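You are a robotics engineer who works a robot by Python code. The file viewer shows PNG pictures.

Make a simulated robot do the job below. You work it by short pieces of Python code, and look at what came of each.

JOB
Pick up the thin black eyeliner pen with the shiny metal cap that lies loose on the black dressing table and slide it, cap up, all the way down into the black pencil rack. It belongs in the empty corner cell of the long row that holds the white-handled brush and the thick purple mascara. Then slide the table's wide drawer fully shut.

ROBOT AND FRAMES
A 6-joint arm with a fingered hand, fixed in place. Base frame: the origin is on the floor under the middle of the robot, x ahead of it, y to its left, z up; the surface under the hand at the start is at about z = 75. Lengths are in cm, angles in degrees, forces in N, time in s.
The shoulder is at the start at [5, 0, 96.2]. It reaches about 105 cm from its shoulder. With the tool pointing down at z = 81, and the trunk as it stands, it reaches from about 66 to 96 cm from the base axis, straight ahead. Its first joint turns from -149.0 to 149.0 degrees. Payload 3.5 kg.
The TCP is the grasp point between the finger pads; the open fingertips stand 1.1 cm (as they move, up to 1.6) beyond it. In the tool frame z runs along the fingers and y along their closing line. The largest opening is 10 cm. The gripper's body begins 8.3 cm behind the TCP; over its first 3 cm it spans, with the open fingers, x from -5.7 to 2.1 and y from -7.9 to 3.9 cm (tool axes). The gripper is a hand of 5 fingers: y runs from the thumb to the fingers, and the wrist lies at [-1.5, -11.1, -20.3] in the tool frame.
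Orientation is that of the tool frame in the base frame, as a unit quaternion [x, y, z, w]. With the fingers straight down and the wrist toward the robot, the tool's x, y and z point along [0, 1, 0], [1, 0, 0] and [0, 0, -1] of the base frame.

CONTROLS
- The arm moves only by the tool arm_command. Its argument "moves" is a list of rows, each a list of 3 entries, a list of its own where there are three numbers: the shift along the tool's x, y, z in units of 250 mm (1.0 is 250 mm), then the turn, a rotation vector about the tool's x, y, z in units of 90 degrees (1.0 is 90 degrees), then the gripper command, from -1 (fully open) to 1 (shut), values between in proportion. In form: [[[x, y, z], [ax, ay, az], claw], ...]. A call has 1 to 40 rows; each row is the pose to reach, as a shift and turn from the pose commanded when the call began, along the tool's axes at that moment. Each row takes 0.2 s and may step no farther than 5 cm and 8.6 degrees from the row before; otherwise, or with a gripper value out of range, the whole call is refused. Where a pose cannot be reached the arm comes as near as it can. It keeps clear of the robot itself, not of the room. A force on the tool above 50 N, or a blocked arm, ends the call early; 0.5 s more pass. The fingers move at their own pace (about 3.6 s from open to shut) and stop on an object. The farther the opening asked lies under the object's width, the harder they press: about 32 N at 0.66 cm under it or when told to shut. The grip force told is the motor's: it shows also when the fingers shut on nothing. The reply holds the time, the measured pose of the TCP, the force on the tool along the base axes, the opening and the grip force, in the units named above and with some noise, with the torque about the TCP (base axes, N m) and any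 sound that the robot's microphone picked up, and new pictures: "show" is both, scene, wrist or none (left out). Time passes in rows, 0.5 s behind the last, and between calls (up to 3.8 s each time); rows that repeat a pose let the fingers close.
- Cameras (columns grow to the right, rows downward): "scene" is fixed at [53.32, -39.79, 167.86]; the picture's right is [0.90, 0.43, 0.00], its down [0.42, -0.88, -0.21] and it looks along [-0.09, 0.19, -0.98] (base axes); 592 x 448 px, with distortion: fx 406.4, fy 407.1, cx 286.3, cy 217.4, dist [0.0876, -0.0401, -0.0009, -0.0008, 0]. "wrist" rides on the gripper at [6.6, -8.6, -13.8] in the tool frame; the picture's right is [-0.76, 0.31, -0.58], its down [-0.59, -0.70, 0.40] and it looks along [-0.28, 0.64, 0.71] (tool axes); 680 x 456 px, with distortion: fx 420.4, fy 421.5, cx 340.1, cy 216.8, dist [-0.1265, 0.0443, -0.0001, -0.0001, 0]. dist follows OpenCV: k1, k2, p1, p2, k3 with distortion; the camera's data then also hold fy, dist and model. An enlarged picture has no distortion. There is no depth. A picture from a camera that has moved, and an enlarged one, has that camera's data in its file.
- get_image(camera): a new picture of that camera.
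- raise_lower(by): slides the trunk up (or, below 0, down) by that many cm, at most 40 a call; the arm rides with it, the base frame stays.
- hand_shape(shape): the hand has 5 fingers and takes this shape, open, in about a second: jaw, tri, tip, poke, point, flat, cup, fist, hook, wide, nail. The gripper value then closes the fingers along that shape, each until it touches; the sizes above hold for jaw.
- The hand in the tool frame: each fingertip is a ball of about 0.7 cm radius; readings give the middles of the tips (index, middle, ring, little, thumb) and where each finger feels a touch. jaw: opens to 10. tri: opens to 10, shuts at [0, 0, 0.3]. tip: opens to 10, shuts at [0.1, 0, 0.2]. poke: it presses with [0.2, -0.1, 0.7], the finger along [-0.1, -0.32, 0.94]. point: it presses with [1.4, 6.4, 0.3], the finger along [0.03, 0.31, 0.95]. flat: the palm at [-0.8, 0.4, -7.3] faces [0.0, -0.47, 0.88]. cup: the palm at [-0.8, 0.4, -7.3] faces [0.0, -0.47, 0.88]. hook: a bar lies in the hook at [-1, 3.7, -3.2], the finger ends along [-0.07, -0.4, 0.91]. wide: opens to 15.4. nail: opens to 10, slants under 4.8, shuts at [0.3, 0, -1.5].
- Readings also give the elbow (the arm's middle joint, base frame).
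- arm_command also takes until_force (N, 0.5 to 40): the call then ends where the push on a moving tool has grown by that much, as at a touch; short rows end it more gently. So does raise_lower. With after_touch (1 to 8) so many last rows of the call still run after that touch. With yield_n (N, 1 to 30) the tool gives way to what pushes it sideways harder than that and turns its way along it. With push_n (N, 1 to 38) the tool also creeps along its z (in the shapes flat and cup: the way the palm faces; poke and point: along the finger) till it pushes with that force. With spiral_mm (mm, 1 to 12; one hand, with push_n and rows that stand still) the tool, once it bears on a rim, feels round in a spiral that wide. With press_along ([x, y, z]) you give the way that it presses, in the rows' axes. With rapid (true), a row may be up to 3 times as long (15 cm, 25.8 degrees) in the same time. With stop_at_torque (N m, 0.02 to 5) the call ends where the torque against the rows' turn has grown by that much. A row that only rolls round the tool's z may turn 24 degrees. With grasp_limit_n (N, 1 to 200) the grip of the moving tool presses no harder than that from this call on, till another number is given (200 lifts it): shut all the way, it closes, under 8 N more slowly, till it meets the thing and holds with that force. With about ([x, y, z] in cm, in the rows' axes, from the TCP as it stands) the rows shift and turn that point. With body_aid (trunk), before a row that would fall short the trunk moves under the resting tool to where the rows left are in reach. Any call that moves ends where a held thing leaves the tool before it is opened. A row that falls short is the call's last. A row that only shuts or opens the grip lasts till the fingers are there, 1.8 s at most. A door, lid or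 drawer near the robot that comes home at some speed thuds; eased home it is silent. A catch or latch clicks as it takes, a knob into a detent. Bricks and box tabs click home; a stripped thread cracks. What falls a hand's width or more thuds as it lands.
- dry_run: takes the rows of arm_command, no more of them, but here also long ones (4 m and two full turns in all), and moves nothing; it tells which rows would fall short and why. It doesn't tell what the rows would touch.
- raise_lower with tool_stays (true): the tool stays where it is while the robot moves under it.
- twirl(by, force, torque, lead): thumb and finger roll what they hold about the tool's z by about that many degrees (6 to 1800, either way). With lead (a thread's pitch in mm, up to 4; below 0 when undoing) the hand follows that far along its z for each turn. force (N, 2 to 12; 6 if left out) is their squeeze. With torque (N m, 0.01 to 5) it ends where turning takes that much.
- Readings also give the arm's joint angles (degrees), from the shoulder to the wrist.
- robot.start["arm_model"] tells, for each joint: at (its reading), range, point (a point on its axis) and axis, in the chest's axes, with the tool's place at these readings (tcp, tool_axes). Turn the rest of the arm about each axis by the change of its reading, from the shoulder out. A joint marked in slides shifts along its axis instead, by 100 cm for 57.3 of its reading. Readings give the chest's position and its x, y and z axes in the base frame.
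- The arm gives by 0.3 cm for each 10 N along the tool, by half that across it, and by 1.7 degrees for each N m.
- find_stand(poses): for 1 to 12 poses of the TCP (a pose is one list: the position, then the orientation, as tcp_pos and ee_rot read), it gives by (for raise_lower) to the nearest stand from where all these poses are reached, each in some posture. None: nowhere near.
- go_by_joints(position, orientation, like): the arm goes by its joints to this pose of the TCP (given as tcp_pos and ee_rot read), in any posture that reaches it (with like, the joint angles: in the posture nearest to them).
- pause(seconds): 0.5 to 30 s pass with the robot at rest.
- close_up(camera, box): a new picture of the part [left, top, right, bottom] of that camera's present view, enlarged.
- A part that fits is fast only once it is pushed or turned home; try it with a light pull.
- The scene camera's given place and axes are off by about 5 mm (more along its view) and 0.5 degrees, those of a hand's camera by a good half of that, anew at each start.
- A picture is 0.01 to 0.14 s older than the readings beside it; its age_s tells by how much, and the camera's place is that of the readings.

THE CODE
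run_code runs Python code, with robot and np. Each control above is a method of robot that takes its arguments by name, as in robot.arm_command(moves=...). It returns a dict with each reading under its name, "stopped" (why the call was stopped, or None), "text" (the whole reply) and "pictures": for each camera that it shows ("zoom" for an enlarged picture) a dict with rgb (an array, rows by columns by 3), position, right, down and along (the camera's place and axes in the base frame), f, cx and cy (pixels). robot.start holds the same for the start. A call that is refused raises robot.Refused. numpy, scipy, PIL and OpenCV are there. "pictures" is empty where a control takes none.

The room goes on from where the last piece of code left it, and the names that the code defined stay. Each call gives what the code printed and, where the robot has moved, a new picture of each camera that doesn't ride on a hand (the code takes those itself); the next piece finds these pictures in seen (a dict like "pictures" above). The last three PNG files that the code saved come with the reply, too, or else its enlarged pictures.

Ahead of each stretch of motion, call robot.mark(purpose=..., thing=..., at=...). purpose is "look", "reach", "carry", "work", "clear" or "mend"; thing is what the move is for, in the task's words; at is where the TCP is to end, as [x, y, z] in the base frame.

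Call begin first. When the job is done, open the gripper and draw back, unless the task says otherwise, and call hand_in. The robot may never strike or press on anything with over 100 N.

Request:
begin()

```text
The code runs in /workdir/runs/start0.
time_s: 0.0
tcp_pos: [52.16, -33.37, 104.71]
ee_rot: [0.707, 0.707, 0.0, 0.001]
force: [1.0, -0.1, 0.3]
ft_torque: [0.01, 0.01, -0.01]
width: 10.0
gripper_force: 0.1
shape: jaw
fingertips: [[0.65, 5.48, 0.01], [-1.14, 5.63, 0.44], [-2.8, 5.71, 0.01], [-4.36, 5.3, -2.06], [-0.05, -5.79, 0.3]]
joint angles: [44.0, 119.9, 0.0, 5.6, 24.7, -91.3, -37.1]
elbow: [34.94, -28.87, 119.92]
trunk travel left (down, up): [-45.7, 25.3]
chest position: [0.06, -0.0, 96.29]
chest axes: [[1.0, 0.0002, -0.0003], [-0.0002, 1.0, 0.0002], [0.0003, -0.0002, 1.0]]
at 0 s; pictures: scene
```

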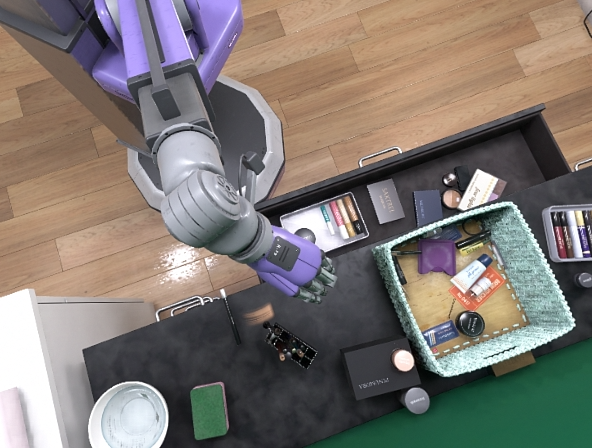

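```python
from PIL import Image
import cv2
print(robot.start.keys())
print(robot.start['arm_model'])
def save(p,name,s=1):
    im=Image.fromarray(p['rgb'])
    if s!=1: im=im.resize((int(im.width*s),int(im.height*s)),Image.LANCZOS)
    im.save(name)
r=robot.get_image(camera='scene'); S0=r['pictures']['scene']
print({k:v for k,v in S0.items() if k!='rgb'})
r=robot.close_up(camera='scene',box=[200,270,340,390]); Z0=r['pictures']['zoom']; save(Z0,'z0.png')
print({k:v for k,v in Z0.items() if k!='rgb'}, Z0['rgb'].shape)
r=robot.get_image(camera='wrist'); W0=r['pictures']['wrist']; save(W0,'w0.png',1.5)
print({k:v for k,v in W0.items() if k!='rgb'})
save(S0,'s0.png',2)
```

```text
dict_keys(['stopped', 'text', 'time_s', 'tcp_pos', 'ee_rot', 'force', 'ft_torque', 'width', 'gripper_force', 'shape', 'fingertips', 'joint angles', 'elbow', 'trunk travel left (down, up)', 'chest position', 'chest axes', 'pictures', 'arm_model'])
{'at': [44.01, 119.93, 0.0, 5.63, 24.73, -91.34, -37.08], 'range': [[-147.0, 147.0], [38.0, 138.0], [0.0, 0.0], [0.0, 19.0], [-164.0, 164.0], [-115.0, 115.0], [-172.0, 172.0]], 'point': [[4.97, 0.01, -12.97], [4.97, 0.02, 0.03], [27.4, -21.66, 18.0], [34.77, -28.78, 23.91], [34.77, -28.78, 23.91], [41.0, -34.8, 28.9], [44.92, -34.8, 23.71]], 'axis': [[0.0003, -0.0002, -1.0], [-0.6948, -0.7192, -0.0001], [0.0, 0.0, 0.0], [0.6231, -0.6021, 0.4992], [0.6231, -0.6021, 0.4992], [-0.4809, -0.7983, -0.3625], [0.602, 0.0, -0.7985]], 'slides': [False, False, False, True, False, False, False], 'tcp': [52.13, -33.31, 8.61], 'tool_axes': [[-0.0007, 1.0, -0.0006], [1.0, 0.0007, 0.0002], [0.0002, -0.0006, -1.0]]}
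{'position': array([ 53.32, -39.79, 167.86]), 'right': array([0.9035, 0.4286, 0.    ]), 'down': array([ 0.4193, -0.8838, -0.2074]), 'along': array([-0.0889,  0.1874, -0.9783]), 'f': 406.4, 'cx': 286.3, 'cy': 217.4, 'fy': 407.1, 'dist': array([ 0.0876, -0.0401, -0.0009, -0.0008,  0.    ]), 'model': 'radial', 'age_s': 0.11}
{'position': array([ 53.32, -39.79, 167.86]), 'right': array([0.9035, 0.4286, 0.    ]), 'down': array([ 0.4193, -0.8838, -0.2074]), 'along': array([-0.0889,  0.1874, -0.9783]), 'f': 1553.9, 'cx': 357.5, 'cy': -199.8, 'age_s': 0.11} (450, 592, 3)
{'position': array([ 43.54, -26.63, 118.61]), 'right': array([ 0.3066, -0.7568,  0.5773]), 'down': array([-0.703 , -0.5889, -0.3987]), 'along': array([ 0.6417, -0.2836, -0.7126]), 'f': 420.4, 'cx': 340.1, 'cy': 216.8, 'fy': 421.5, 'dist': array([-1.265e-01,  4.430e-02, -1.000e-04, -1.000e-04,  0.000e+00]), 'model': 'radial', 'age_s': 0.056}
at 0 s; pictures: z0.png, w0.png, s0.png
```

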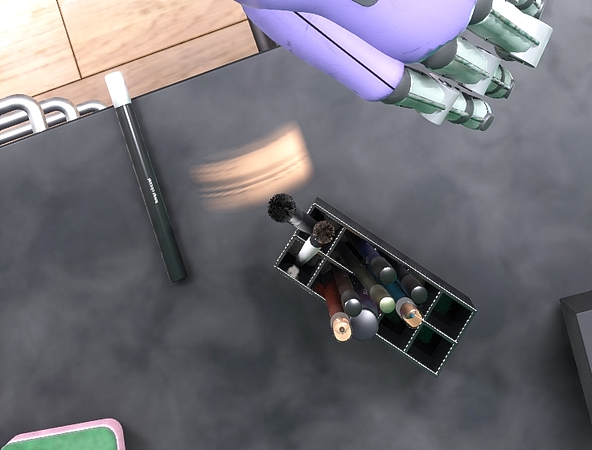

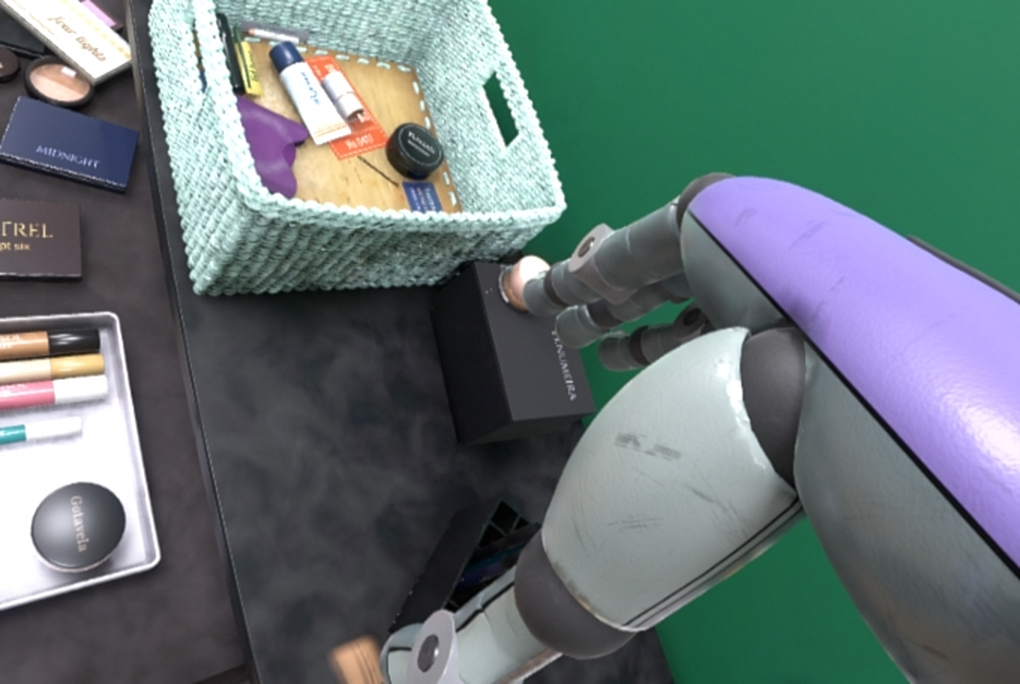

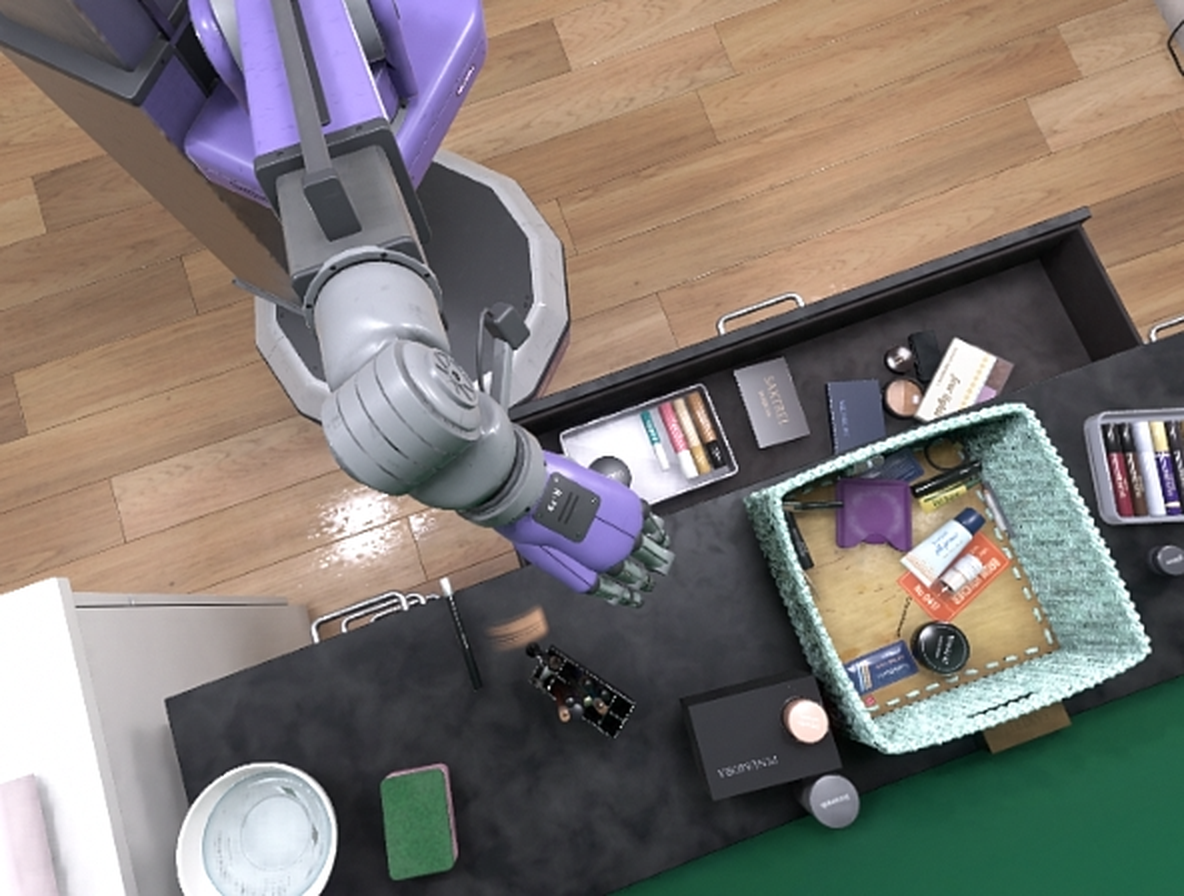

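```python
def zoom(cam,box,name,s=1.7,gamma=1.0):
    r=robot.close_up(camera=cam,box=box); p=r['pictures']['zoom']
    a=(255*(p['rgb']/255.)**gamma).astype(np.uint8)
    im=Image.fromarray(a); im=im.resize((int(im.width*s),int(im.height*s)),Image.LANCZOS); im.save(name)
    print(name,p['rgb'].shape,p['f'],p['cx'],p['cy'])
    return p
Z1=zoom('scene',[250,312,330,376],'z1.png',2,0.6)
Z2=zoom('scene',[185,280,275,350],'z2.png',2,0.8)
Z3=zoom('wrist',[230,310,390,440],'z3.png',2,0.6)
```

```text
z1.png (450, 592, 3) 2922.3 269.3 -675.8
z2.png (450, 592, 3) 2644.1 659.3 -404.0
z3.png (455, 680, 3) 1380.0 443.5 -307.4
at 0 s; pictures: z1.png, z2.png, z3.png
```

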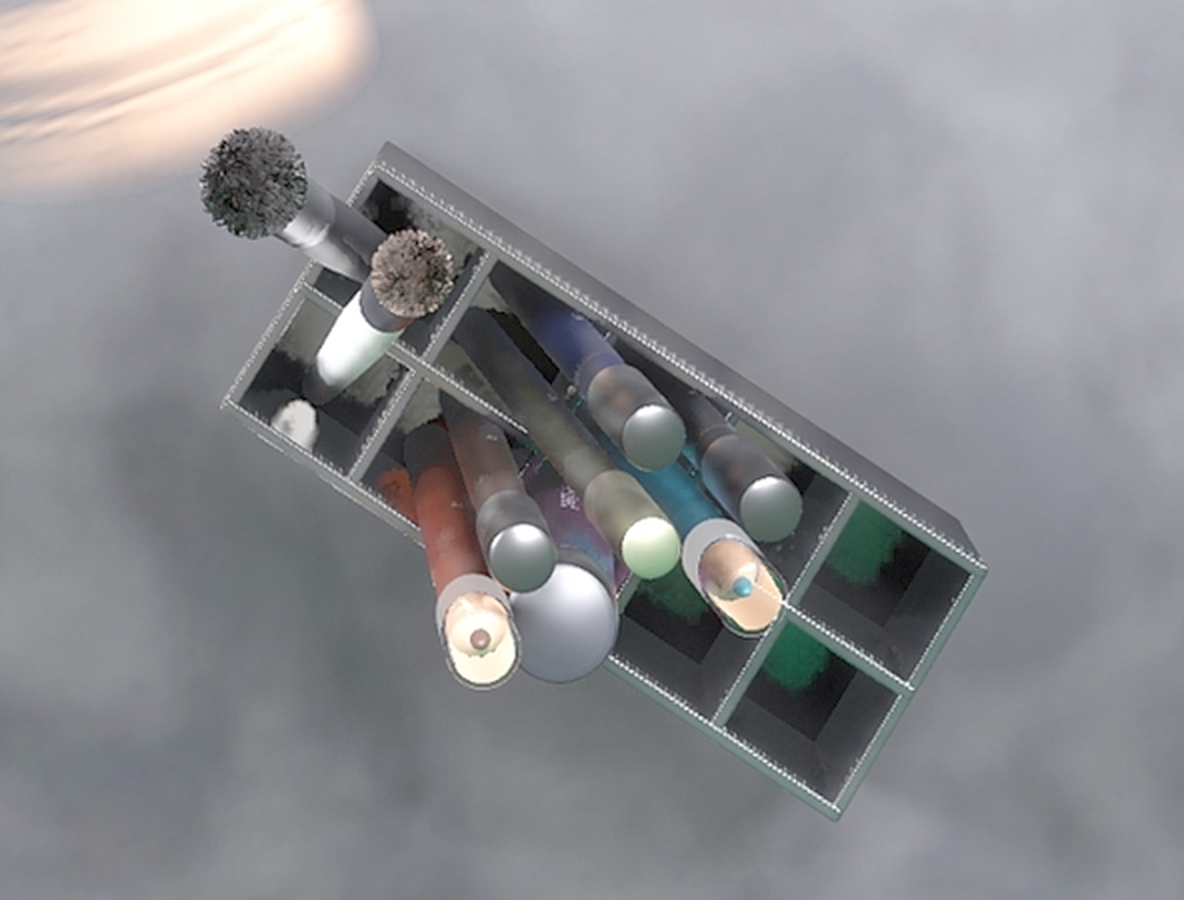

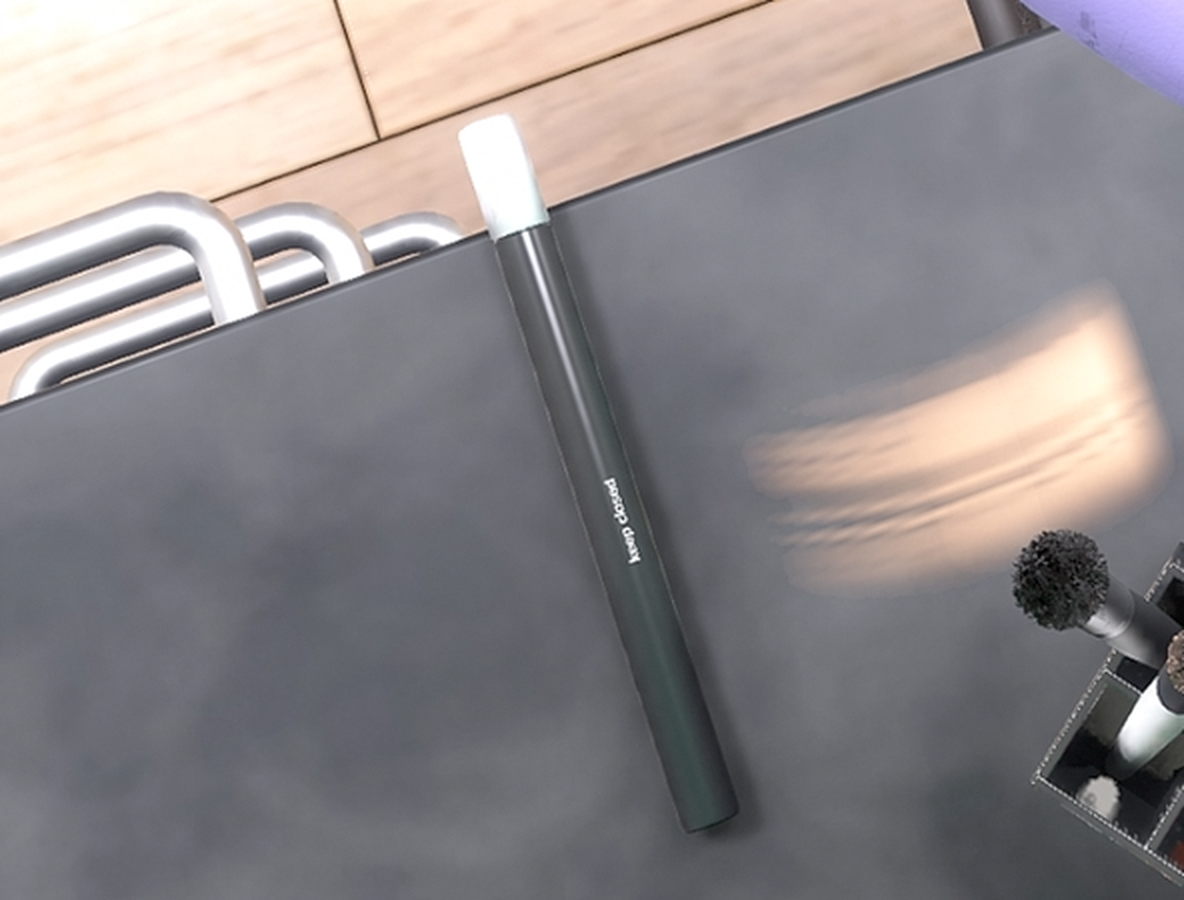

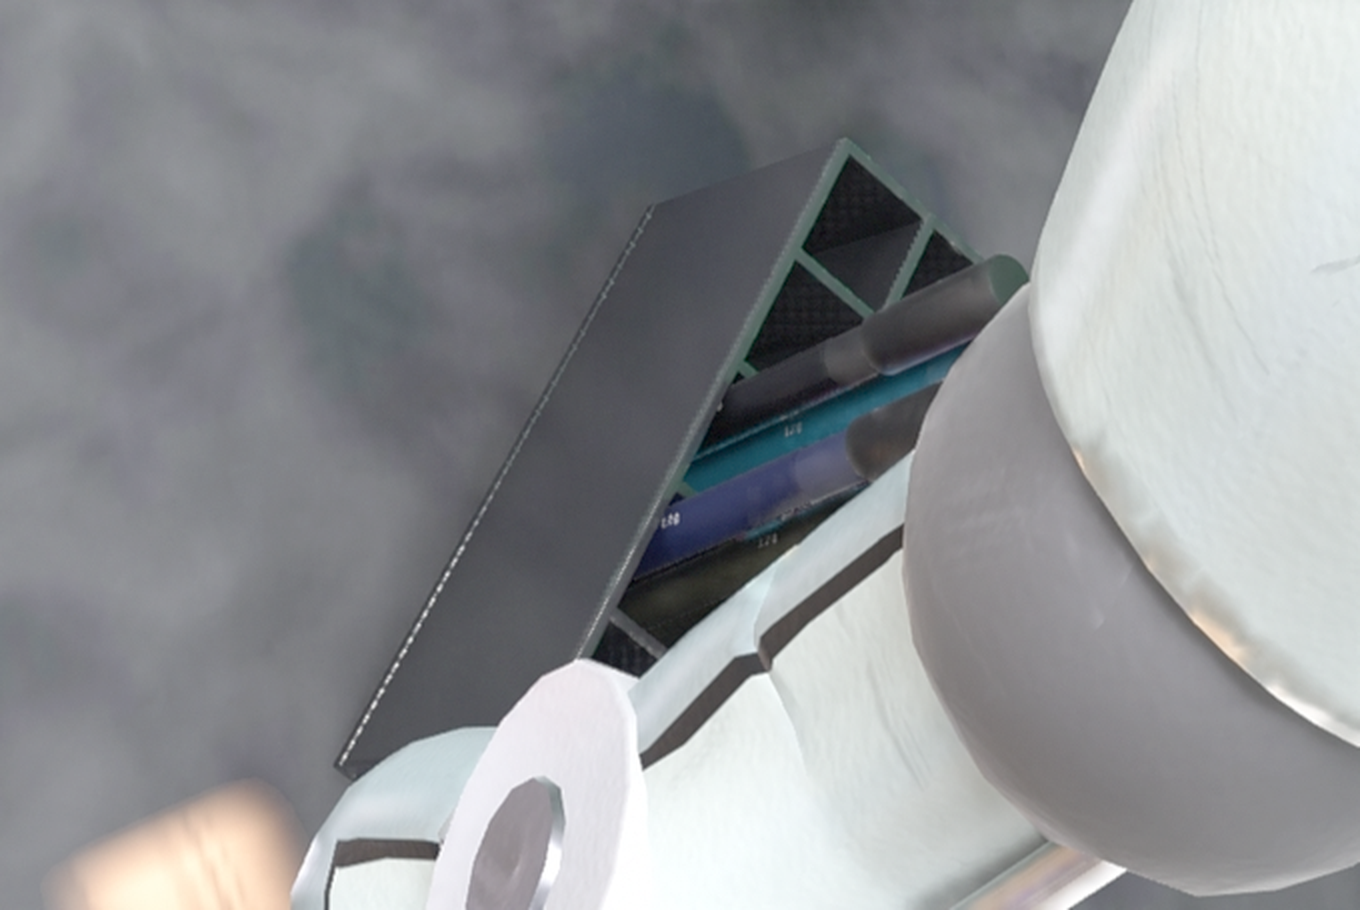

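```python
from scipy.spatial.transform import Rotation as Rot, Slerp
np.set_printoptions(precision=2,suppress=True,linewidth=150)
def ray(p,u,v,s=1):
    u=(u+0.5)/s-0.5; v=(v+0.5)/s-0.5
    if 'dist' in p:
        K=np.array([[p['f'],0,p['cx']],[0,p.get('fy',p['f']),p['cy']],[0,0,1]])
        x,y=cv2.undistortPoints(np.array([[[u,v]]],float),K,np.array(p['dist'],float))[0,0]
    else:
        x=(u-p['cx'])/p['f']; y=(v-p['cy'])/p['f']
    d=np.array(p['along'])+x*np.array(p['right'])+y*np.array(p['down'])
    return np.array(p['position'],float),d/np.linalg.norm(d)
def onz(p,u,v,z,s=1):
    o,d=ray(p,u,v,s); return o+d*(z-o[2])/d[2]
def tri(*rays):
    A=np.zeros((3,3));b=np.zeros(3)
    for o,d in rays:
        M=np.eye(3)-np.outer(d,d);A+=M;b+=M@o
    x=np.linalg.solve(A,b)
    return x,[round(float(np.linalg.norm(np.cross(x-o,d))),2) for o,d in rays]
def proj(p,X,s=1):
    X=np.array(X,float)-p['position']; z=X@p['along']; x=X@p['right']/z; y=X@p['down']/z
    if 'dist' in p:
        k1,k2,p1,p2,k3=p['dist']; r2=x*x+y*y; c=1+k1*r2+k2*r2*r2+k3*r2**3
        x,y=x*c+2*p1*x*y+p2*(r2+2*x*x), y*c+p1*(r2+2*y*y)+2*p2*x*y
    return np.array([(p['cx']+p['f']*x+0.5)*s-0.5,(p['cy']+p.get('fy',p['f'])*y+0.5)*s-0.5])
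print('top corner',tri(ray(Z1,988,568,2),ray(Z3,845,138,2)))
print('bottom corner',tri(ray(Z1,962,520,2),ray(Z3,650,206,2)))
print('bottom corner2',tri(ray(Z1,386,142,2),ray(Z3,335,766,2)))
print('mid end',tri(ray(Z1,910,690,2),ray(Z3,928,220,2)))
print('div',tri(ray(Z1,858,492,2),ray(Z3,795,250,2)))
for z in (75,75.5):
    print('pen',onz(Z2,486,121,z,2),onz(Z2,522,230,z,2),onz(Z2,712,824,z,2))
print('edge',onz(Z2,0,406,75,2),onz(Z2,1055,30,75,2),onz(S0,166,699,75,2),onz(S0,1150,345,75,2))
print('box corner',tri(ray(S0,714,800,2),ray(W0,594,412,1.5)))
print('smear',tri(ray(Z2,1108,285,2),ray(Z3,50,880,2)),tri(ray(Z2,1170,450,2),ray(Z3,262,782,2)))
```

```text
top corner (array([ 62.97, -45.5 ,  82.39]), [0.0, 0.0])
bottom corner (array([ 62.99, -45.45,  76.47]), [0.02, 0.02])
bottom corner2 (array([ 52.88, -44.16,  76.45]), [0.05, 0.05])
mid end (array([ 62.67, -47.46,  82.26]), [0.01, 0.01])
div (array([ 60.91, -45.34,  82.4 ]), [0.01, 0.01])
pen [ 38.9  -43.02  75.  ] [ 40.3 -44.4  75. ] [ 47.68 -51.77  75.  ]
pen [ 38.97 -43.    75.5 ] [ 40.37 -44.38  75.5 ] [ 47.71 -51.71  75.5 ]
edge [ 33.58 -50.86  75.  ] [ 47.11 -37.4   75.  ] [ 17.96 -66.59  75.  ] [100.7   16.24  75.  ]
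box corner (array([ 72.91, -49.93,  84.02]), [0.03, 0.03])
smear (array([ 49.92, -40.87,  76.5 ]), [0.04, 0.04]) (array([ 52.06, -42.84,  77.34]), [0.04, 0.04])
at 0 s; pictures: none, as the robot has not moved
```

```python
Z4=zoom('scene',[400,90,592,236],'z4.png',2,0.7)
Z5=zoom('scene',[240,130,430,274],'z5.png',2,0.7)
Z6=zoom('wrist',[320,120,500,260],'z6.png',1.7,0.8)
print(robot.start['text'])
```

```text
z4.png (450, 592, 3) 1272.7 -342.9 392.5
z5.png (450, 592, 3) 1275.8 144.9 272.7
z6.png (455, 680, 3) 1340.4 110.8 315.4
time_s: 0.0
tcp_pos: [52.16, -33.37, 104.71]
ee_rot: [0.707, 0.707, 0.0, 0.001]
force: [1.0, -0.1, 0.3]
ft_torque: [0.01, 0.01, -0.01]
width: 10.0
gripper_force: 0.1
shape: jaw
fingertips: [[0.65, 5.48, 0.01], [-1.14, 5.63, 0.44], [-2.8, 5.71, 0.01], [-4.36, 5.3, -2.06], [-0.05, -5.79, 0.3]]
joint angles: [44.0, 119.9, 0.0, 5.6, 24.7, -91.3, -37.1]
elbow: [34.94, -28.87, 119.92]
trunk travel left (down, up): [-45.7, 25.3]
chest position: [0.06, -0.0, 96.29]
chest axes: [[1.0, 0.0002, -0.0003], [-0.0002, 1.0, 0.0002], [0.0003, -0.0002, 1.0]]
at 0 s; pictures: z4.png, z5.png, z6.png
```

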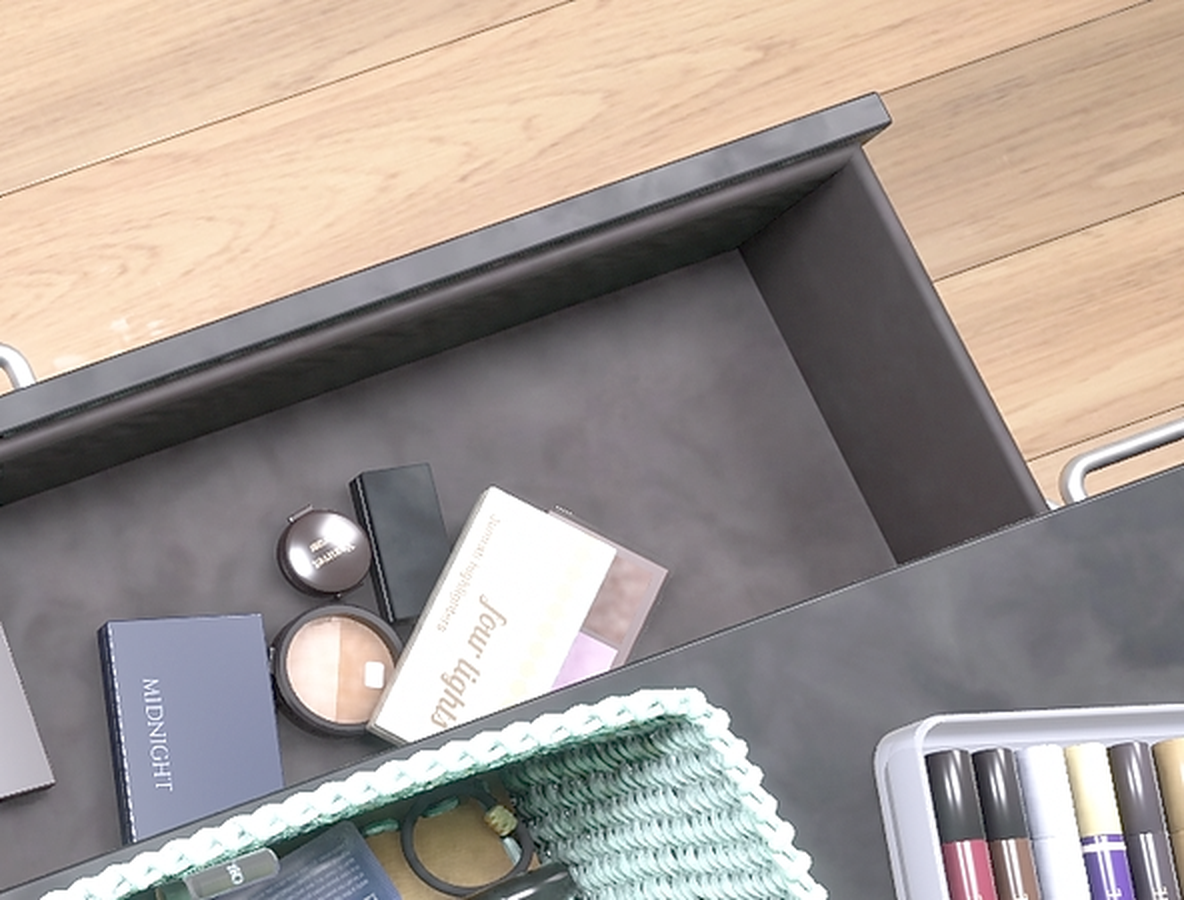

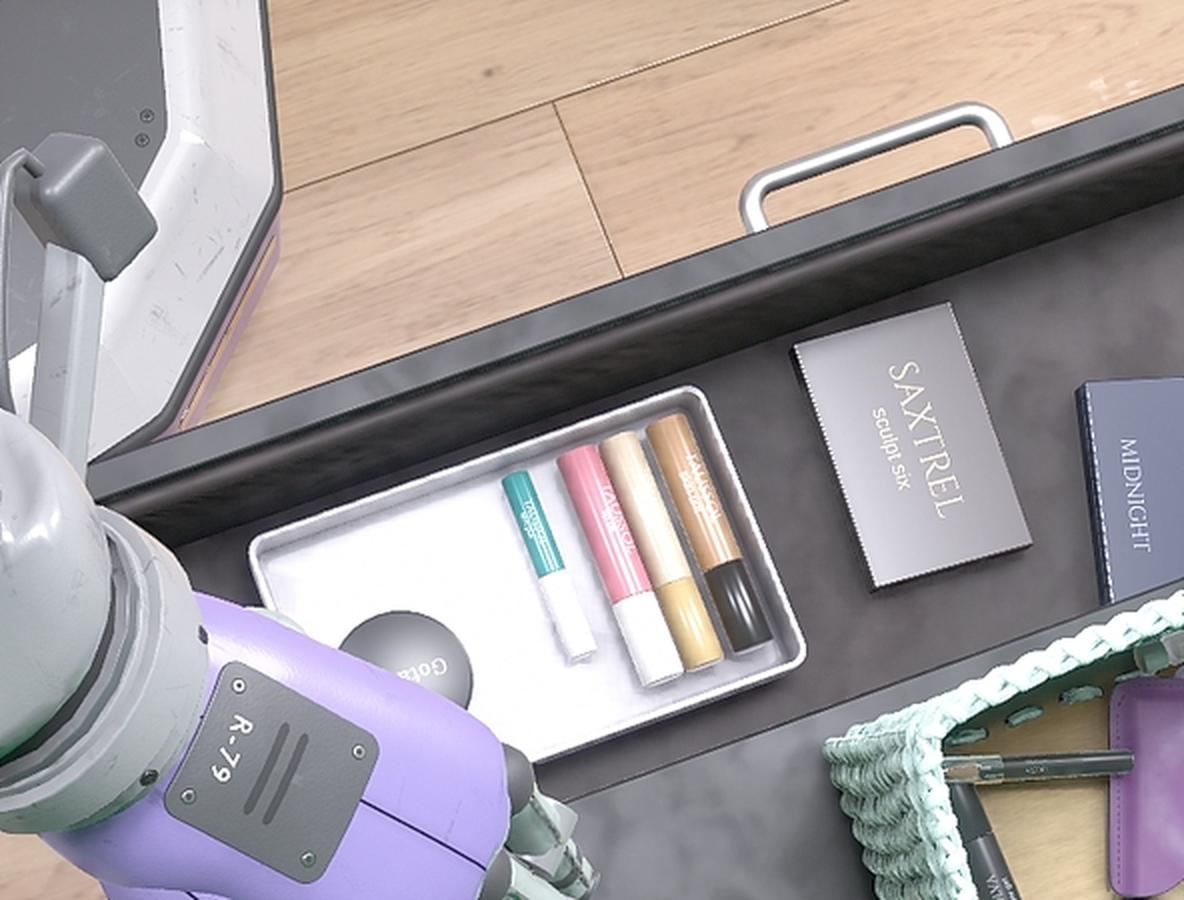

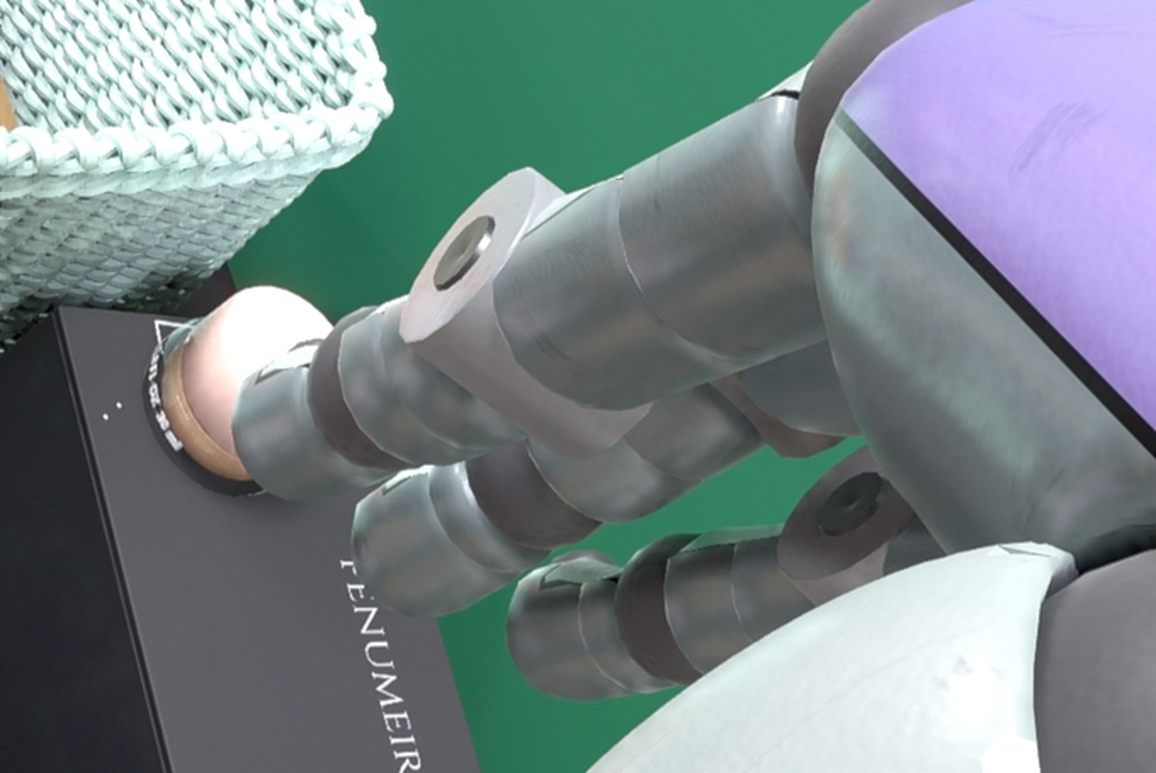

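```python
from scipy.optimize import least_squares
AM=robot.start['arm_model']
U=np.array([1,1,0])/2**.5; Wv=np.array([1,-1,0])/2**.5; Zv=np.array([0,0,1.])
def T(X): X=np.array(X); return np.array([X@U,X@Wv,X[2]])
def B(u,w,z): return u*U+w*Wv+z*Zv
idx=[0,1,3,4,5,6]
def fk(q,chz=96.29):
    R=np.eye(3);t=np.zeros(3)
    for k,i in enumerate(idx):
        a=np.array(AM['axis'][i]);p=np.array(AM['point'][i]);d=q[k]-AM['at'][i]
        if AM['slides'][i]: Ri=np.eye(3);ti=a*d*100/57.3
        else: Ri=Rot.from_rotvec(a/np.linalg.norm(a)*np.radians(d)).as_matrix();ti=p-Ri@p
        t=R@ti+t;R=R@Ri
    return R@np.array(AM['tcp'])+t+[0,0,chz-0.15], R@np.array(AM['tool_axes']).T
lo=np.array([AM['range'][i][0] for i in idx]);hi=np.array([AM['range'][i][1] for i in idx])
def ik(P,R,q0,chz=96.29):
    def f(q):
        p,r=fk(q,chz);return np.r_[p-P,Rot.from_matrix(r@R.T).as_rotvec()*30]
    s=least_squares(f,q0);return s.x
q0=np.array([AM['at'][i] for i in idx])
def RB(al):
    a=np.radians(al); z=np.cos(a)*Wv-np.sin(a)*Zv; y=-U; return np.c_[np.cross(y,z),y,z]
def Rins(al,yaw):
    return Rot.from_euler('z',yaw,degrees=True).as_matrix()@Rot.from_rotvec(U*np.pi/2).as_matrix()@RB(al)
print(Rot.from_rotvec(U*np.pi/2).apply(Wv))
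P0=np.array(robot.start['tcp_pos']);R0=Rot.from_quat(robot.start['ee_rot']).as_matrix()
def track(wps,q,chz,n=8,show=True):
    for (Pa,Ra),(Pb,Rb) in zip(wps[:-1],wps[1:]):
        sl=Slerp([0,1],Rot.from_matrix([Ra,Rb]))
        for s in np.linspace(0,1,n+1)[1:]:
            q=ik(Pa+(Pb-Pa)*s,sl(s).as_matrix(),q,chz)
            if show: print('  ',q,'OUT' if (q<lo).any() or (q>hi).any() else '')
        if show: print()
    return q
Pg=B(-2.9,59.1,75.6); Pc=np.array([61.6,-48.3,86.5])
for al,chz in((40,118),):
    track([(P0,R0),(Pg+[0,0,6],RB(al)),(Pg,RB(al)),(Pc+[0,0,16],Rins(al,45)),(Pc,Rins(al,45))],q0,chz,n=5)
print('drawer',T(onz(Z4,877,92,72.5,2)),T(onz(Z4,892,122,72.5,2)),T(onz(Z5,90,462,72.5,2)),T(onz(Z5,1184,85,72.5,2)))
print('handle',T(onz(Z5,755,190,67,2)),T(onz(Z5,985,110,67,2)))
print('edge',T(onz(Z2,0,406,75,2)),T(onz(Z2,1055,30,75,2)),T(onz(Z4,1184,467,75,2)))
print('drawer side',T(onz(Z2,980,48,71.5,2)),'side handle',T(onz(Z2,266,308,67,2)),T(onz(Z2,150,195,67,2)))
print('jar',tri(ray(S0,806,721,2),ray(Z6,265,360,1.7)))
print('basket',[T(tri(ray(S0,*a,2),ray(W0,*b,1.5))[0]) for a,b in (((775,500),(245,205)),((885,745),(556,210)))])
```

```text
[ 0. -0. -1.]
   [ 47.67  89.79  -2.06  28.75 -49.85 -30.97] OUT
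   [ 48.2   79.29  -4.4   24.61 -26.13  -8.02] OUT
   [ 45.48  68.81  -4.89 -39.94 -10.64  78.34] OUT
   [ 41.16  61.46  -3.54 -83.71 -26.6  147.57] OUT
   [ 38.15  58.22  -0.97 -77.04 -43.47 168.33] OUT

   [ 38.15  56.97  -0.6  -78.33 -43.2  170.1 ] OUT
   [ 38.15  55.76  -0.22 -79.6  -42.97 171.84] OUT
   [ 38.15  54.58   0.17 -80.85 -42.77 173.55] OUT
   [ 38.15  53.44   0.57 -82.07 -42.6  175.21] OUT
   [ 38.15  52.33   0.99 -83.27 -42.46 176.84] OUT

   [ 36.31  64.61   1.67 -61.29 -50.08 136.03] 
   [ 34.34  75.14   4.26 -50.05 -63.68 105.69] 
   [ 32.33  82.8    8.16 -46.64 -77.75  82.35] 
   [ 30.37  87.79  12.65 -47.73 -90.05  62.  ] 
   [ 28.49  90.81  17.18 -51.78 -99.95  42.39] 

   [ 28.49  88.46  17.19 -51.48 -98.49  44.25] 
   [ 28.49  86.11  17.28 -51.23 -97.02  46.1 ] 
   [ 28.49  83.78  17.44 -51.03 -95.56  47.93] 
   [ 28.49  81.47  17.67 -50.87 -94.1   49.73] 
   [ 28.49  79.18  17.98 -50.77 -92.66  51.51] 

drawer [85.84 40.98 72.5 ] [85.81 42.37 72.5 ] [10.21 41.1  72.5 ] [56.08 41.09 72.5 ]
handle [40.06 37.93 67.  ] [50.45 37.88 67.  ]
edge [-12.22  59.71  75.  ] [ 6.87 59.76 75.  ] [87.82 59.59 75.  ]
drawer side [ 5.39 59.38 71.5 ] side handle [-8.91 59.14 67.  ] [-10.34  56.43  67.  ]
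jar (array([ 77.46, -39.44,  86.71]), [0.16, 0.16])
basket [array([32.49, 62.4 , 86.3 ]), array([32.33, 86.62, 88.05])]
at 0 s; pictures: none, as the robot has not moved
```

```python
def Rg(al,ro):
    return Rot.from_rotvec(Wv*np.radians(ro)).as_matrix()@RB(al)
wr=np.array([-1.5,-11.1,-20.3]); cam=np.array([6.6,-8.6,-13.8])
for chz in (96.3,108,116,120):
  for al in (30,40,50,60):
    for ro in (0,-20,-40,-180,-160,-140):
        R=Rg(al,ro)
        q=track([(P0,R0),(Pg,R)],q0,chz,n=10,show=False)
        ok=not((q<lo).any() or (q>hi).any())
        if ok or chz==120: print(chz,al,ro,q,'ok' if ok else 'OUT','wrist',T(Pg+R@wr))
```

```text
96.3 60 -40 [ 28.7   72.11   0.19 -84.39 -80.39 129.64] ok wrist [16.42 47.65 81.36]
96.3 60 -140 [ 50.35  47.5    6.96  -3.25 109.1  -67.41] ok wrist [-0.58 47.65 55.57]
108 30 -40 [33.2  49.37  1.24 64.28 69.53 -1.6 ] ok wrist [11.29 40.77 75.25]
108 40 -40 [  31.     53.03    1.38 -104.5   -71.01  165.26] ok wrist [13.25 42.59 77.58]
108 50 -40 [ 29.51  56.65   1.96 -94.65 -74.46 152.94] ok wrist [14.98 44.9  79.64]
108 60 -20 [ 32.51  65.84   0.89 -69.99 -67.71 138.51] ok wrist [13.29 47.65 87.62]
108 60 -40 [ 28.7   60.01   2.93 -86.54 -79.43 141.89] ok wrist [16.42 47.65 81.36]
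116 30 0 [37.81 50.06  0.56 82.85 43.56 14.74] ok wrist [ 8.2  40.77 84.45]
116 30 -40 [33.2  43.11  4.41 62.34 72.34  4.32] ok wrist [11.29 40.77 75.25]
116 40 -40 [31.   46.42  4.35 73.42 72.79 -8.05] ok wrist [13.25 42.59 77.58]
116 50 0 [ 38.53  58.33   0.55 -66.25 -45.76 154.33] ok wrist [ 8.2  44.9  90.19]
116 50 -20 [ 32.72  54.35   2.37 -83.17 -60.73 160.28] ok wrist [12.52 44.9  85.51]
116 50 -40 [ 29.51  49.83   4.71 -96.5  -75.13 159.98] ok wrist [14.98 44.9  79.64]
116 60 0 [ 38.93  62.14   1.27 -54.57 -51.83 137.83] ok wrist [ 8.2  47.65 92.43]
116 60 -20 [ 32.51  57.97   3.05 -73.24 -65.23 146.65] ok wrist [13.29 47.65 87.62]
116 60 -40 [ 28.7   53.09   5.46 -87.85 -79.09 148.93] ok wrist [16.42 47.65 81.36]
120 30 0 [  37.82   46.67    2.08  259.33  -44.07 -160.4 ] OUT wrist [ 8.2  40.77 84.45]
120 30 -20 [  34.28   43.64    3.98  251.09  -59.89 -165.83] OUT wrist [10.56 40.77 80.12]
120 30 -40 [  33.2    40.44    6.12  241.62  -73.58 -173.21] OUT wrist [11.29 40.77 75.25]
120 30 -180 [  70.22   37.77   11.02  122.58  -95.11 -254.89] OUT wrist [-14.    40.77  66.75]
120 30 -160 [  65.39   35.16   12.04  139.09 -100.8  -243.07] OUT wrist [-10.3   40.77  63.49]
120 30 -140 [  58.95   33.4    12.45  157.93 -103.63 -230.24] OUT wrist [-5.71 40.77 61.68]
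120 40 0 [38.14 50.54  1.71 94.8  42.3  -0.53] ok wrist [ 8.2  42.59 87.5 ]
120 40 -20 [33.29 47.23  3.65 83.19 58.86 -0.84] ok wrist [11.6  42.59 82.99]
120 40 -40 [31.   43.57  5.98 72.6  73.63 -5.21] ok wrist [13.25 42.59 77.58]
120 40 -180 [  69.19   37.31   12.98  124.94 -102.65 -261.4 ] OUT wrist [-14.    42.59  63.7 ]
120 40 -160 [  63.15   34.74   13.83  143.92 -107.64 -249.59] OUT wrist [-9.26 42.59 60.62]
120 40 -140 [  55.58   33.28   14.    165.16 -109.57 -236.73] OUT wrist [-3.75 42.59 59.35]
120 50 0 [ 38.53  54.51   1.81 -69.79 -44.33 159.33] ok wrist [ 8.2  44.9  90.19]
120 50 -20 [ 32.72  50.93   3.76 -85.09 -60.38 164.18] ok wrist [12.52 44.9  85.51]
120 50 -40 [ 29.51  46.84   6.24  82.73  75.5  -16.97] ok wrist [14.98 44.9  79.64]
120 50 -180 [  67.98   37.36   14.94  126.59 -109.98 -267.62] OUT wrist [-14.    44.9   61.01]
120 50 -160 [  61.03   34.86   15.65  147.85 -114.48 -255.71] OUT wrist [-8.34 44.9  58.1 ]
120 50 -140 [  52.66   33.7    15.62  171.33 -115.73 -242.69] OUT wrist [-2.03 44.9  57.29]
120 60 0 [ 38.93  58.26   2.41 -57.2  -49.65 141.98] ok wrist [ 8.2  47.65 92.43]
120 60 -20 [ 32.51  54.47   4.33 -74.83 -64.26 150.37] ok wrist [13.29 47.65 87.62]
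120 60 -40 [ 28.7   50.03   6.88 -88.44 -78.99 152.04] ok wrist [16.42 47.65 81.36]
120 60 -180 [  66.69   37.85   16.85  127.47 -117.04 -273.78] OUT wrist [-14.    47.65  58.77]
120 60 -160 [  59.14   35.45   17.45  150.83 -121.25 -261.62] OUT wrist [-7.57 47.65 55.99]
120 60 -140 [ 50.35  34.57  17.26  -3.63 122.   -68.26] OUT wrist [-0.58 47.65 55.57]
at 0 s; pictures: none, as the robot has not moved
```

```python
al=35; chz=118.3
qs=ik(P0,R0,q0,chz); print('start',qs)
Ppre=Pg+B(0,-2,9)
qp=ik(Ppre,RB(al),np.array([38,50,1,85,43,10.]),chz); print('pre',qp)
for chz in (118.3,120.3,121.3):
  for off in ((0,-2,9),(0,0,8),(0,0,6),(0,-1,4),(0,0,0),(0,2,10)):
    print(chz,off,ik(Pg+B(*off),RB(al),qp,chz))
chz=120.3
qs=ik(P0,R0,q0,chz);qp=ik(Pg+B(0,1,9),RB(al),qp,chz)
for s in np.linspace(0,1,11):
    q=qs+(qp-qs)*s; p,r=fk(q,chz); print(q,p,T(p),'lowest',min((p+r@np.array(c))[2] for c in ([-5.8,4,-1],[0,6,1],[0,-6.8,1],cam)).round(1))
qg=ik(Pg,RB(al),qp,chz)
track([(Pg,RB(al)),(Pc+[0,0,16],Rins(al,45)),(Pc,Rins(al,45))],qg,chz,n=6)
print(robot.find_stand(poses=[list(Pg)+list(Rot.from_matrix(RB(al)).as_quat()),list(Pg+B(0,1,9))+list(Rot.from_matrix(RB(al)).as_quat()),list(Pc)+list(Rot.from_matrix(Rins(al,45)).as_quat())])['text'])
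```

```text
start [ 44.04  97.71   1.48  26.23 -71.15 -46.72]
pre [37.58 57.52 -2.77 96.7  43.31 -3.36]
118.3 (0, -2, 9) [37.58 57.52 -2.77 96.7  43.31 -3.36]
118.3 (0, 0, 8) [37.97 57.8  -1.5  96.83 43.02 -3.82]
118.3 (0, 0, 6) [37.97 55.71 -0.88 94.6  42.82 -0.77]
118.3 (0, -1, 4) [37.78 53.   -0.67 91.78 42.82  3.22]
118.3 (0, 0, 0) [37.97 50.03  1.2  88.44 42.67  7.6 ]
118.3 (0, 2, 10) [ 38.32  61.22  -1.1  100.32  43.24  -8.84]
120.3 (0, -2, 9) [37.58 55.33 -2.14 94.38 43.1  -0.19]
120.3 (0, 0, 8) [37.97 55.71 -0.88 94.6  42.82 -0.77]
120.3 (0, 0, 6) [37.97 53.72 -0.21 92.45 42.69  2.15]
120.3 (0, -1, 4) [37.78 51.1   0.03 89.72 42.79  6.02]
120.3 (0, 0, 0) [37.97 48.32  1.95 86.59 42.74 10.12]
120.3 (0, 2, 10) [38.32 59.09 -0.53 98.06 42.9  -5.75]
121.3 (0, -2, 9) [37.58 54.28 -1.81 93.26 43.03  1.35]
121.3 (0, 0, 8) [37.97 54.7  -0.55 93.51 42.74  0.71]
121.3 (0, 0, 6) [37.97 52.76  0.13 91.41 42.66  3.56]
121.3 (0, -1, 4) [37.78 50.18  0.4  88.73 42.81  7.37]
121.3 (0, 0, 0) [37.97 47.5   2.33 85.7  42.79 11.33]
121.3 (0, 2, 10) [38.32 58.05 -0.23 96.96 42.76 -4.25]
[ 44.04  95.46   1.35  26.6  -69.13 -47.79] [ 52.16 -33.37 104.71] [ 13.29  60.48 104.71] lowest 103.7
[ 43.45  91.65   1.15  33.57 -57.94 -43.34] [ 55.73 -33.27 103.56] [ 15.88  62.94 103.56] lowest 101.5
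[ 42.86  87.85   0.94  40.54 -46.74 -38.89] [ 58.5  -33.68 102.74] [ 17.55  65.18 102.74] lowest 99.9
[ 42.27  84.04   0.73  47.52 -35.55 -34.43] [ 60.3  -34.69 101.99] [ 18.11  67.17 101.99] lowest 98.6
[ 41.68  80.24   0.53  54.49 -24.35 -29.98] [ 61.02 -36.28 101.03] [ 17.49  68.8  101.03] lowest 97.5
[ 41.09  76.43   0.32  61.47 -13.15 -25.53] [ 60.56 -38.3   99.64] [15.73 69.91 99.64] lowest 96.3
[ 40.5   72.63   0.11  68.44  -1.96 -21.08] [ 58.86 -40.51  97.64] [12.97 70.27 97.64] lowest 94.8
[ 39.91  68.82  -0.1   75.42   9.24 -16.63] [ 55.92 -42.58  95.01] [ 9.43 69.65 95.01] lowest 92.0
[ 39.32  65.02  -0.3   82.39  20.44 -12.18] [ 51.77 -44.16  91.81] [ 5.39 67.84 91.81] lowest 88.1
[38.74 61.21 -0.51 89.36 31.63 -7.73] [ 46.55 -44.91  88.24] [ 1.17 64.67 88.24] lowest 84.2
[38.15 57.41 -0.72 96.34 42.83 -3.28] [ 40.45 -44.55  84.6 ] [-2.9 60.1 84.6] lowest 80.4
   [ 36.71  58.46   1.75 107.38  44.48 -26.32] 
   [ 35.27  68.22   2.99 122.96  53.07 -57.45] 
   [ 33.72  76.42   5.47 131.06  64.68 -81.3 ] 
   [  32.13   82.61    8.8   134.     76.41 -100.55] 
   [  30.55   86.95   12.57  133.71   87.04 -117.57] 
   [  29.01   89.83   16.43  131.18   96.14 -133.78] 

   [  29.01   87.84   16.46  131.32   94.83 -132.28] 
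   [  29.01   85.85   16.55  131.43   93.51 -130.78] 
   [  29.01   83.87   16.68  131.5    92.21 -129.3 ] 
   [  29.01   81.91   16.87  131.54   90.9  -127.83] 
   [  29.01   79.97   17.11  131.55   89.62 -126.37] 
   [  29.01   78.05   17.4   131.52   88.34 -124.94] 

by: None
at 0 s; pictures: scene
```

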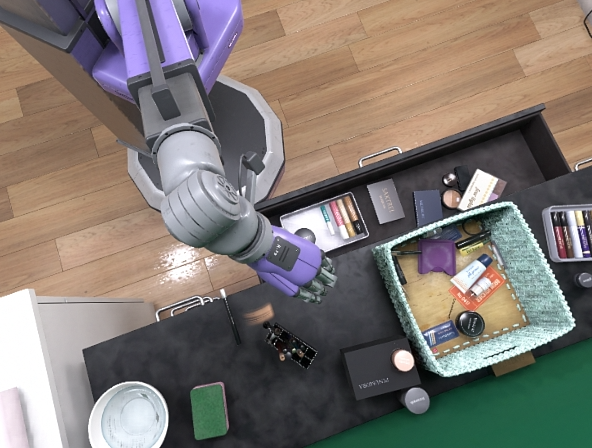

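```python
def pose(P,R): return [float(x) for x in list(P)+list(Rot.from_matrix(R).as_quat())]
for al in (35,40,45):
    print(al,'grasp',robot.find_stand(poses=[pose(Pg,RB(al))])['text'],
      '| +3',robot.find_stand(poses=[pose(Pg,RB(al)),pose(Pg+[0,0,3],RB(al))])['text'],
      '| ins',robot.find_stand(poses=[pose(Pc,Rins(al,45))])['text'],
      '| all',robot.find_stand(poses=[pose(Pg,RB(al)),pose(Pg+[0,0,3],RB(al)),pose(Pc,Rins(al,45)),pose(Pc+[0,0,15],Rins(al,45))])['text'],
      '| all55',robot.find_stand(poses=[pose(Pg,RB(al)),pose(Pg+[0,0,3],RB(al)),pose(Pc,Rins(al,55)),pose(Pc+[0,0,15],Rins(al,55))])['text'])
```

```text
35 grasp by: 20.0 | +3 by: -40.0 | ins by: 0.0 | all by: None | all55 by: None
40 grasp by: 20.0 | +3 by: -40.0 | ins by: None | all by: None | all55 by: None
45 grasp by: 20.0 | +3 by: -40.0 | ins by: None | all by: None | all55 by: None
at 0 s; pictures: scene
```

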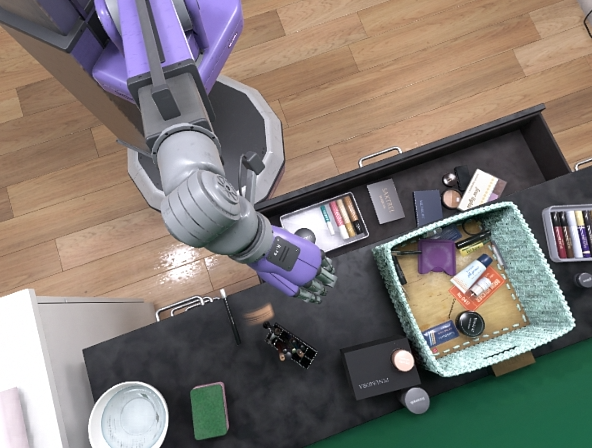

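```python
def rows_from(Pc0,Rc0,poses):
    out=[]
    for P,R,g in poses:
        sh=Rc0.T@(np.array(P)-Pc0)/25.; rv=Rot.from_matrix(Rc0.T@R).as_rotvec()/(np.pi/2)
        out.append([[float(x) for x in sh],[float(x) for x in rv],float(g)])
    return out
for al,yaw in ((35,45),(40,45),(40,55),(30,45)):
    r=robot.dry_run(moves=rows_from(P0,R0,[(Pc+[0,0,15],Rins(al,yaw),-1),(Pc,Rins(al,yaw),-1)]))
    print(al,yaw,r['text']); print(track([(P0,R0),(Pc+[0,0,15],Rins(al,yaw)),(Pc,Rins(al,yaw))],q0,96.29,show=False))
print(r.keys())
```

```text
35 45 every row is in reach
fingertips at the last pose, as now bent (base frame): [[62.1, -53.7, 86.2], [60.5, -53.9, 86.8], [59.3, -53.9, 88.1], [59.3, -53.5, 90.7], [61.4, -42.4, 86.3]]
[  29.02   95.8    16.65  -49.47 -100.03   41.66]
40 45 every row is in reach
fingertips at the last pose, as now bent (base frame): [[62.0, -53.7, 86.1], [60.5, -53.9, 86.9], [59.4, -53.9, 88.3], [59.6, -53.5, 90.9], [61.4, -42.4, 86.3]]
[  28.49   94.99   17.34  -52.43 -102.52   39.02]
40 55 every row is in reach
fingertips at the last pose, as now bent (base frame): [[63.0, -53.6, 86.1], [61.5, -54.0, 86.9], [60.5, -54.2, 88.3], [60.6, -53.8, 90.9], [60.4, -42.5, 86.3]]
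[ 27.98  95.18  15.77 -52.51 -95.12  33.05]
30 45 every row is in reach
fingertips at the last pose, as now bent (base frame): [[62.1, -53.7, 86.2], [60.4, -53.9, 86.7], [59.2, -53.9, 87.9], [58.9, -53.5, 90.5], [61.4, -42.4, 86.3]]
[ 29.59  96.54  15.93 -46.59 -97.38  44.18]
dict_keys(['stopped', 'text', 'every row is in reach', 'fingertips at the last pose, as now bent (base frame)', 'pictures'])
at 0 s; pictures: scene
```

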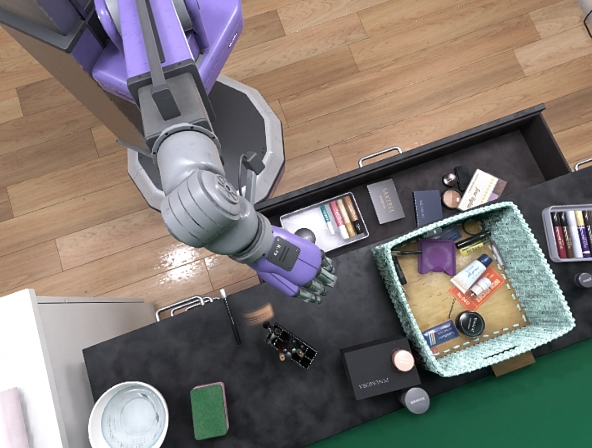

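```python
robot.mark(purpose='reach',thing='thin black eyeliner pen',at=[float(x) for x in Pg])
r=robot.hand_shape(shape='tip'); print(r['text'])
r=robot.raise_lower(by=24,tool_stays=True); print(r['text'])
last=r
r=robot.get_image(camera='wrist'); W1=r['pictures']['wrist']; save(W1,'w1.png',1.5); print(r['text'])
```

```text
time_s: 0.9
tcp_pos: [52.15, -33.38, 104.72]
ee_rot: [0.707, 0.707, 0.0, 0.001]
force: [-0.3, 0.1, 0.1]
ft_torque: [0.0, -0.02, -0.01]
width: 9.97
gripper_force: 0.1
shape: tip
fingertips: [[0.09, 5.45, -0.01], [-0.91, -1.11, -3.07], [-2.38, -1.5, -3.46], [-3.52, -1.38, -4.11], [-0.05, -5.79, 0.3]]
joint angles: [44.0, 119.9, 0.0, 5.6, 24.7, -91.3, -37.1]
elbow: [34.94, -28.87, 119.92]
trunk travel left (down, up): [-45.7, 25.3]
chest position: [0.06, -0.0, 96.29]
chest axes: [[1.0, 0.0, -0.0003], [0.0, 1.0, 0.0002], [0.0003, -0.0002, 1.0]]
time_s: 4.9
tcp_pos: [52.17, -33.31, 104.59]
ee_rot: [0.707, 0.708, 0.0, 0.001]
force: [0.0, -0.2, -0.6]
ft_torque: [0.03, -0.02, 0.01]
width: 9.97
gripper_force: 0.0
shape: tip
fingertips: [[0.09, 5.45, -0.01], [-0.94, -1.19, -3.22], [-2.37, -1.58, -4.17], [-3.21, -1.56, -4.93], [-0.05, -5.79, 0.3]]
joint angles: [44.0, 95.6, 0.0, 1.3, 26.5, -69.3, -47.7]
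elbow: [33.81, -27.88, 123.77]
trunk travel left (down, up): [-69.7, 1.3]
chest position: [0.08, 0.03, 120.1]
chest axes: [[1.0, 0.0, -0.0003], [0.0, 1.0, 0.0002], [0.0003, -0.0002, 1.0]]
taken
at 5 s; pictures: scene, w1.png
```

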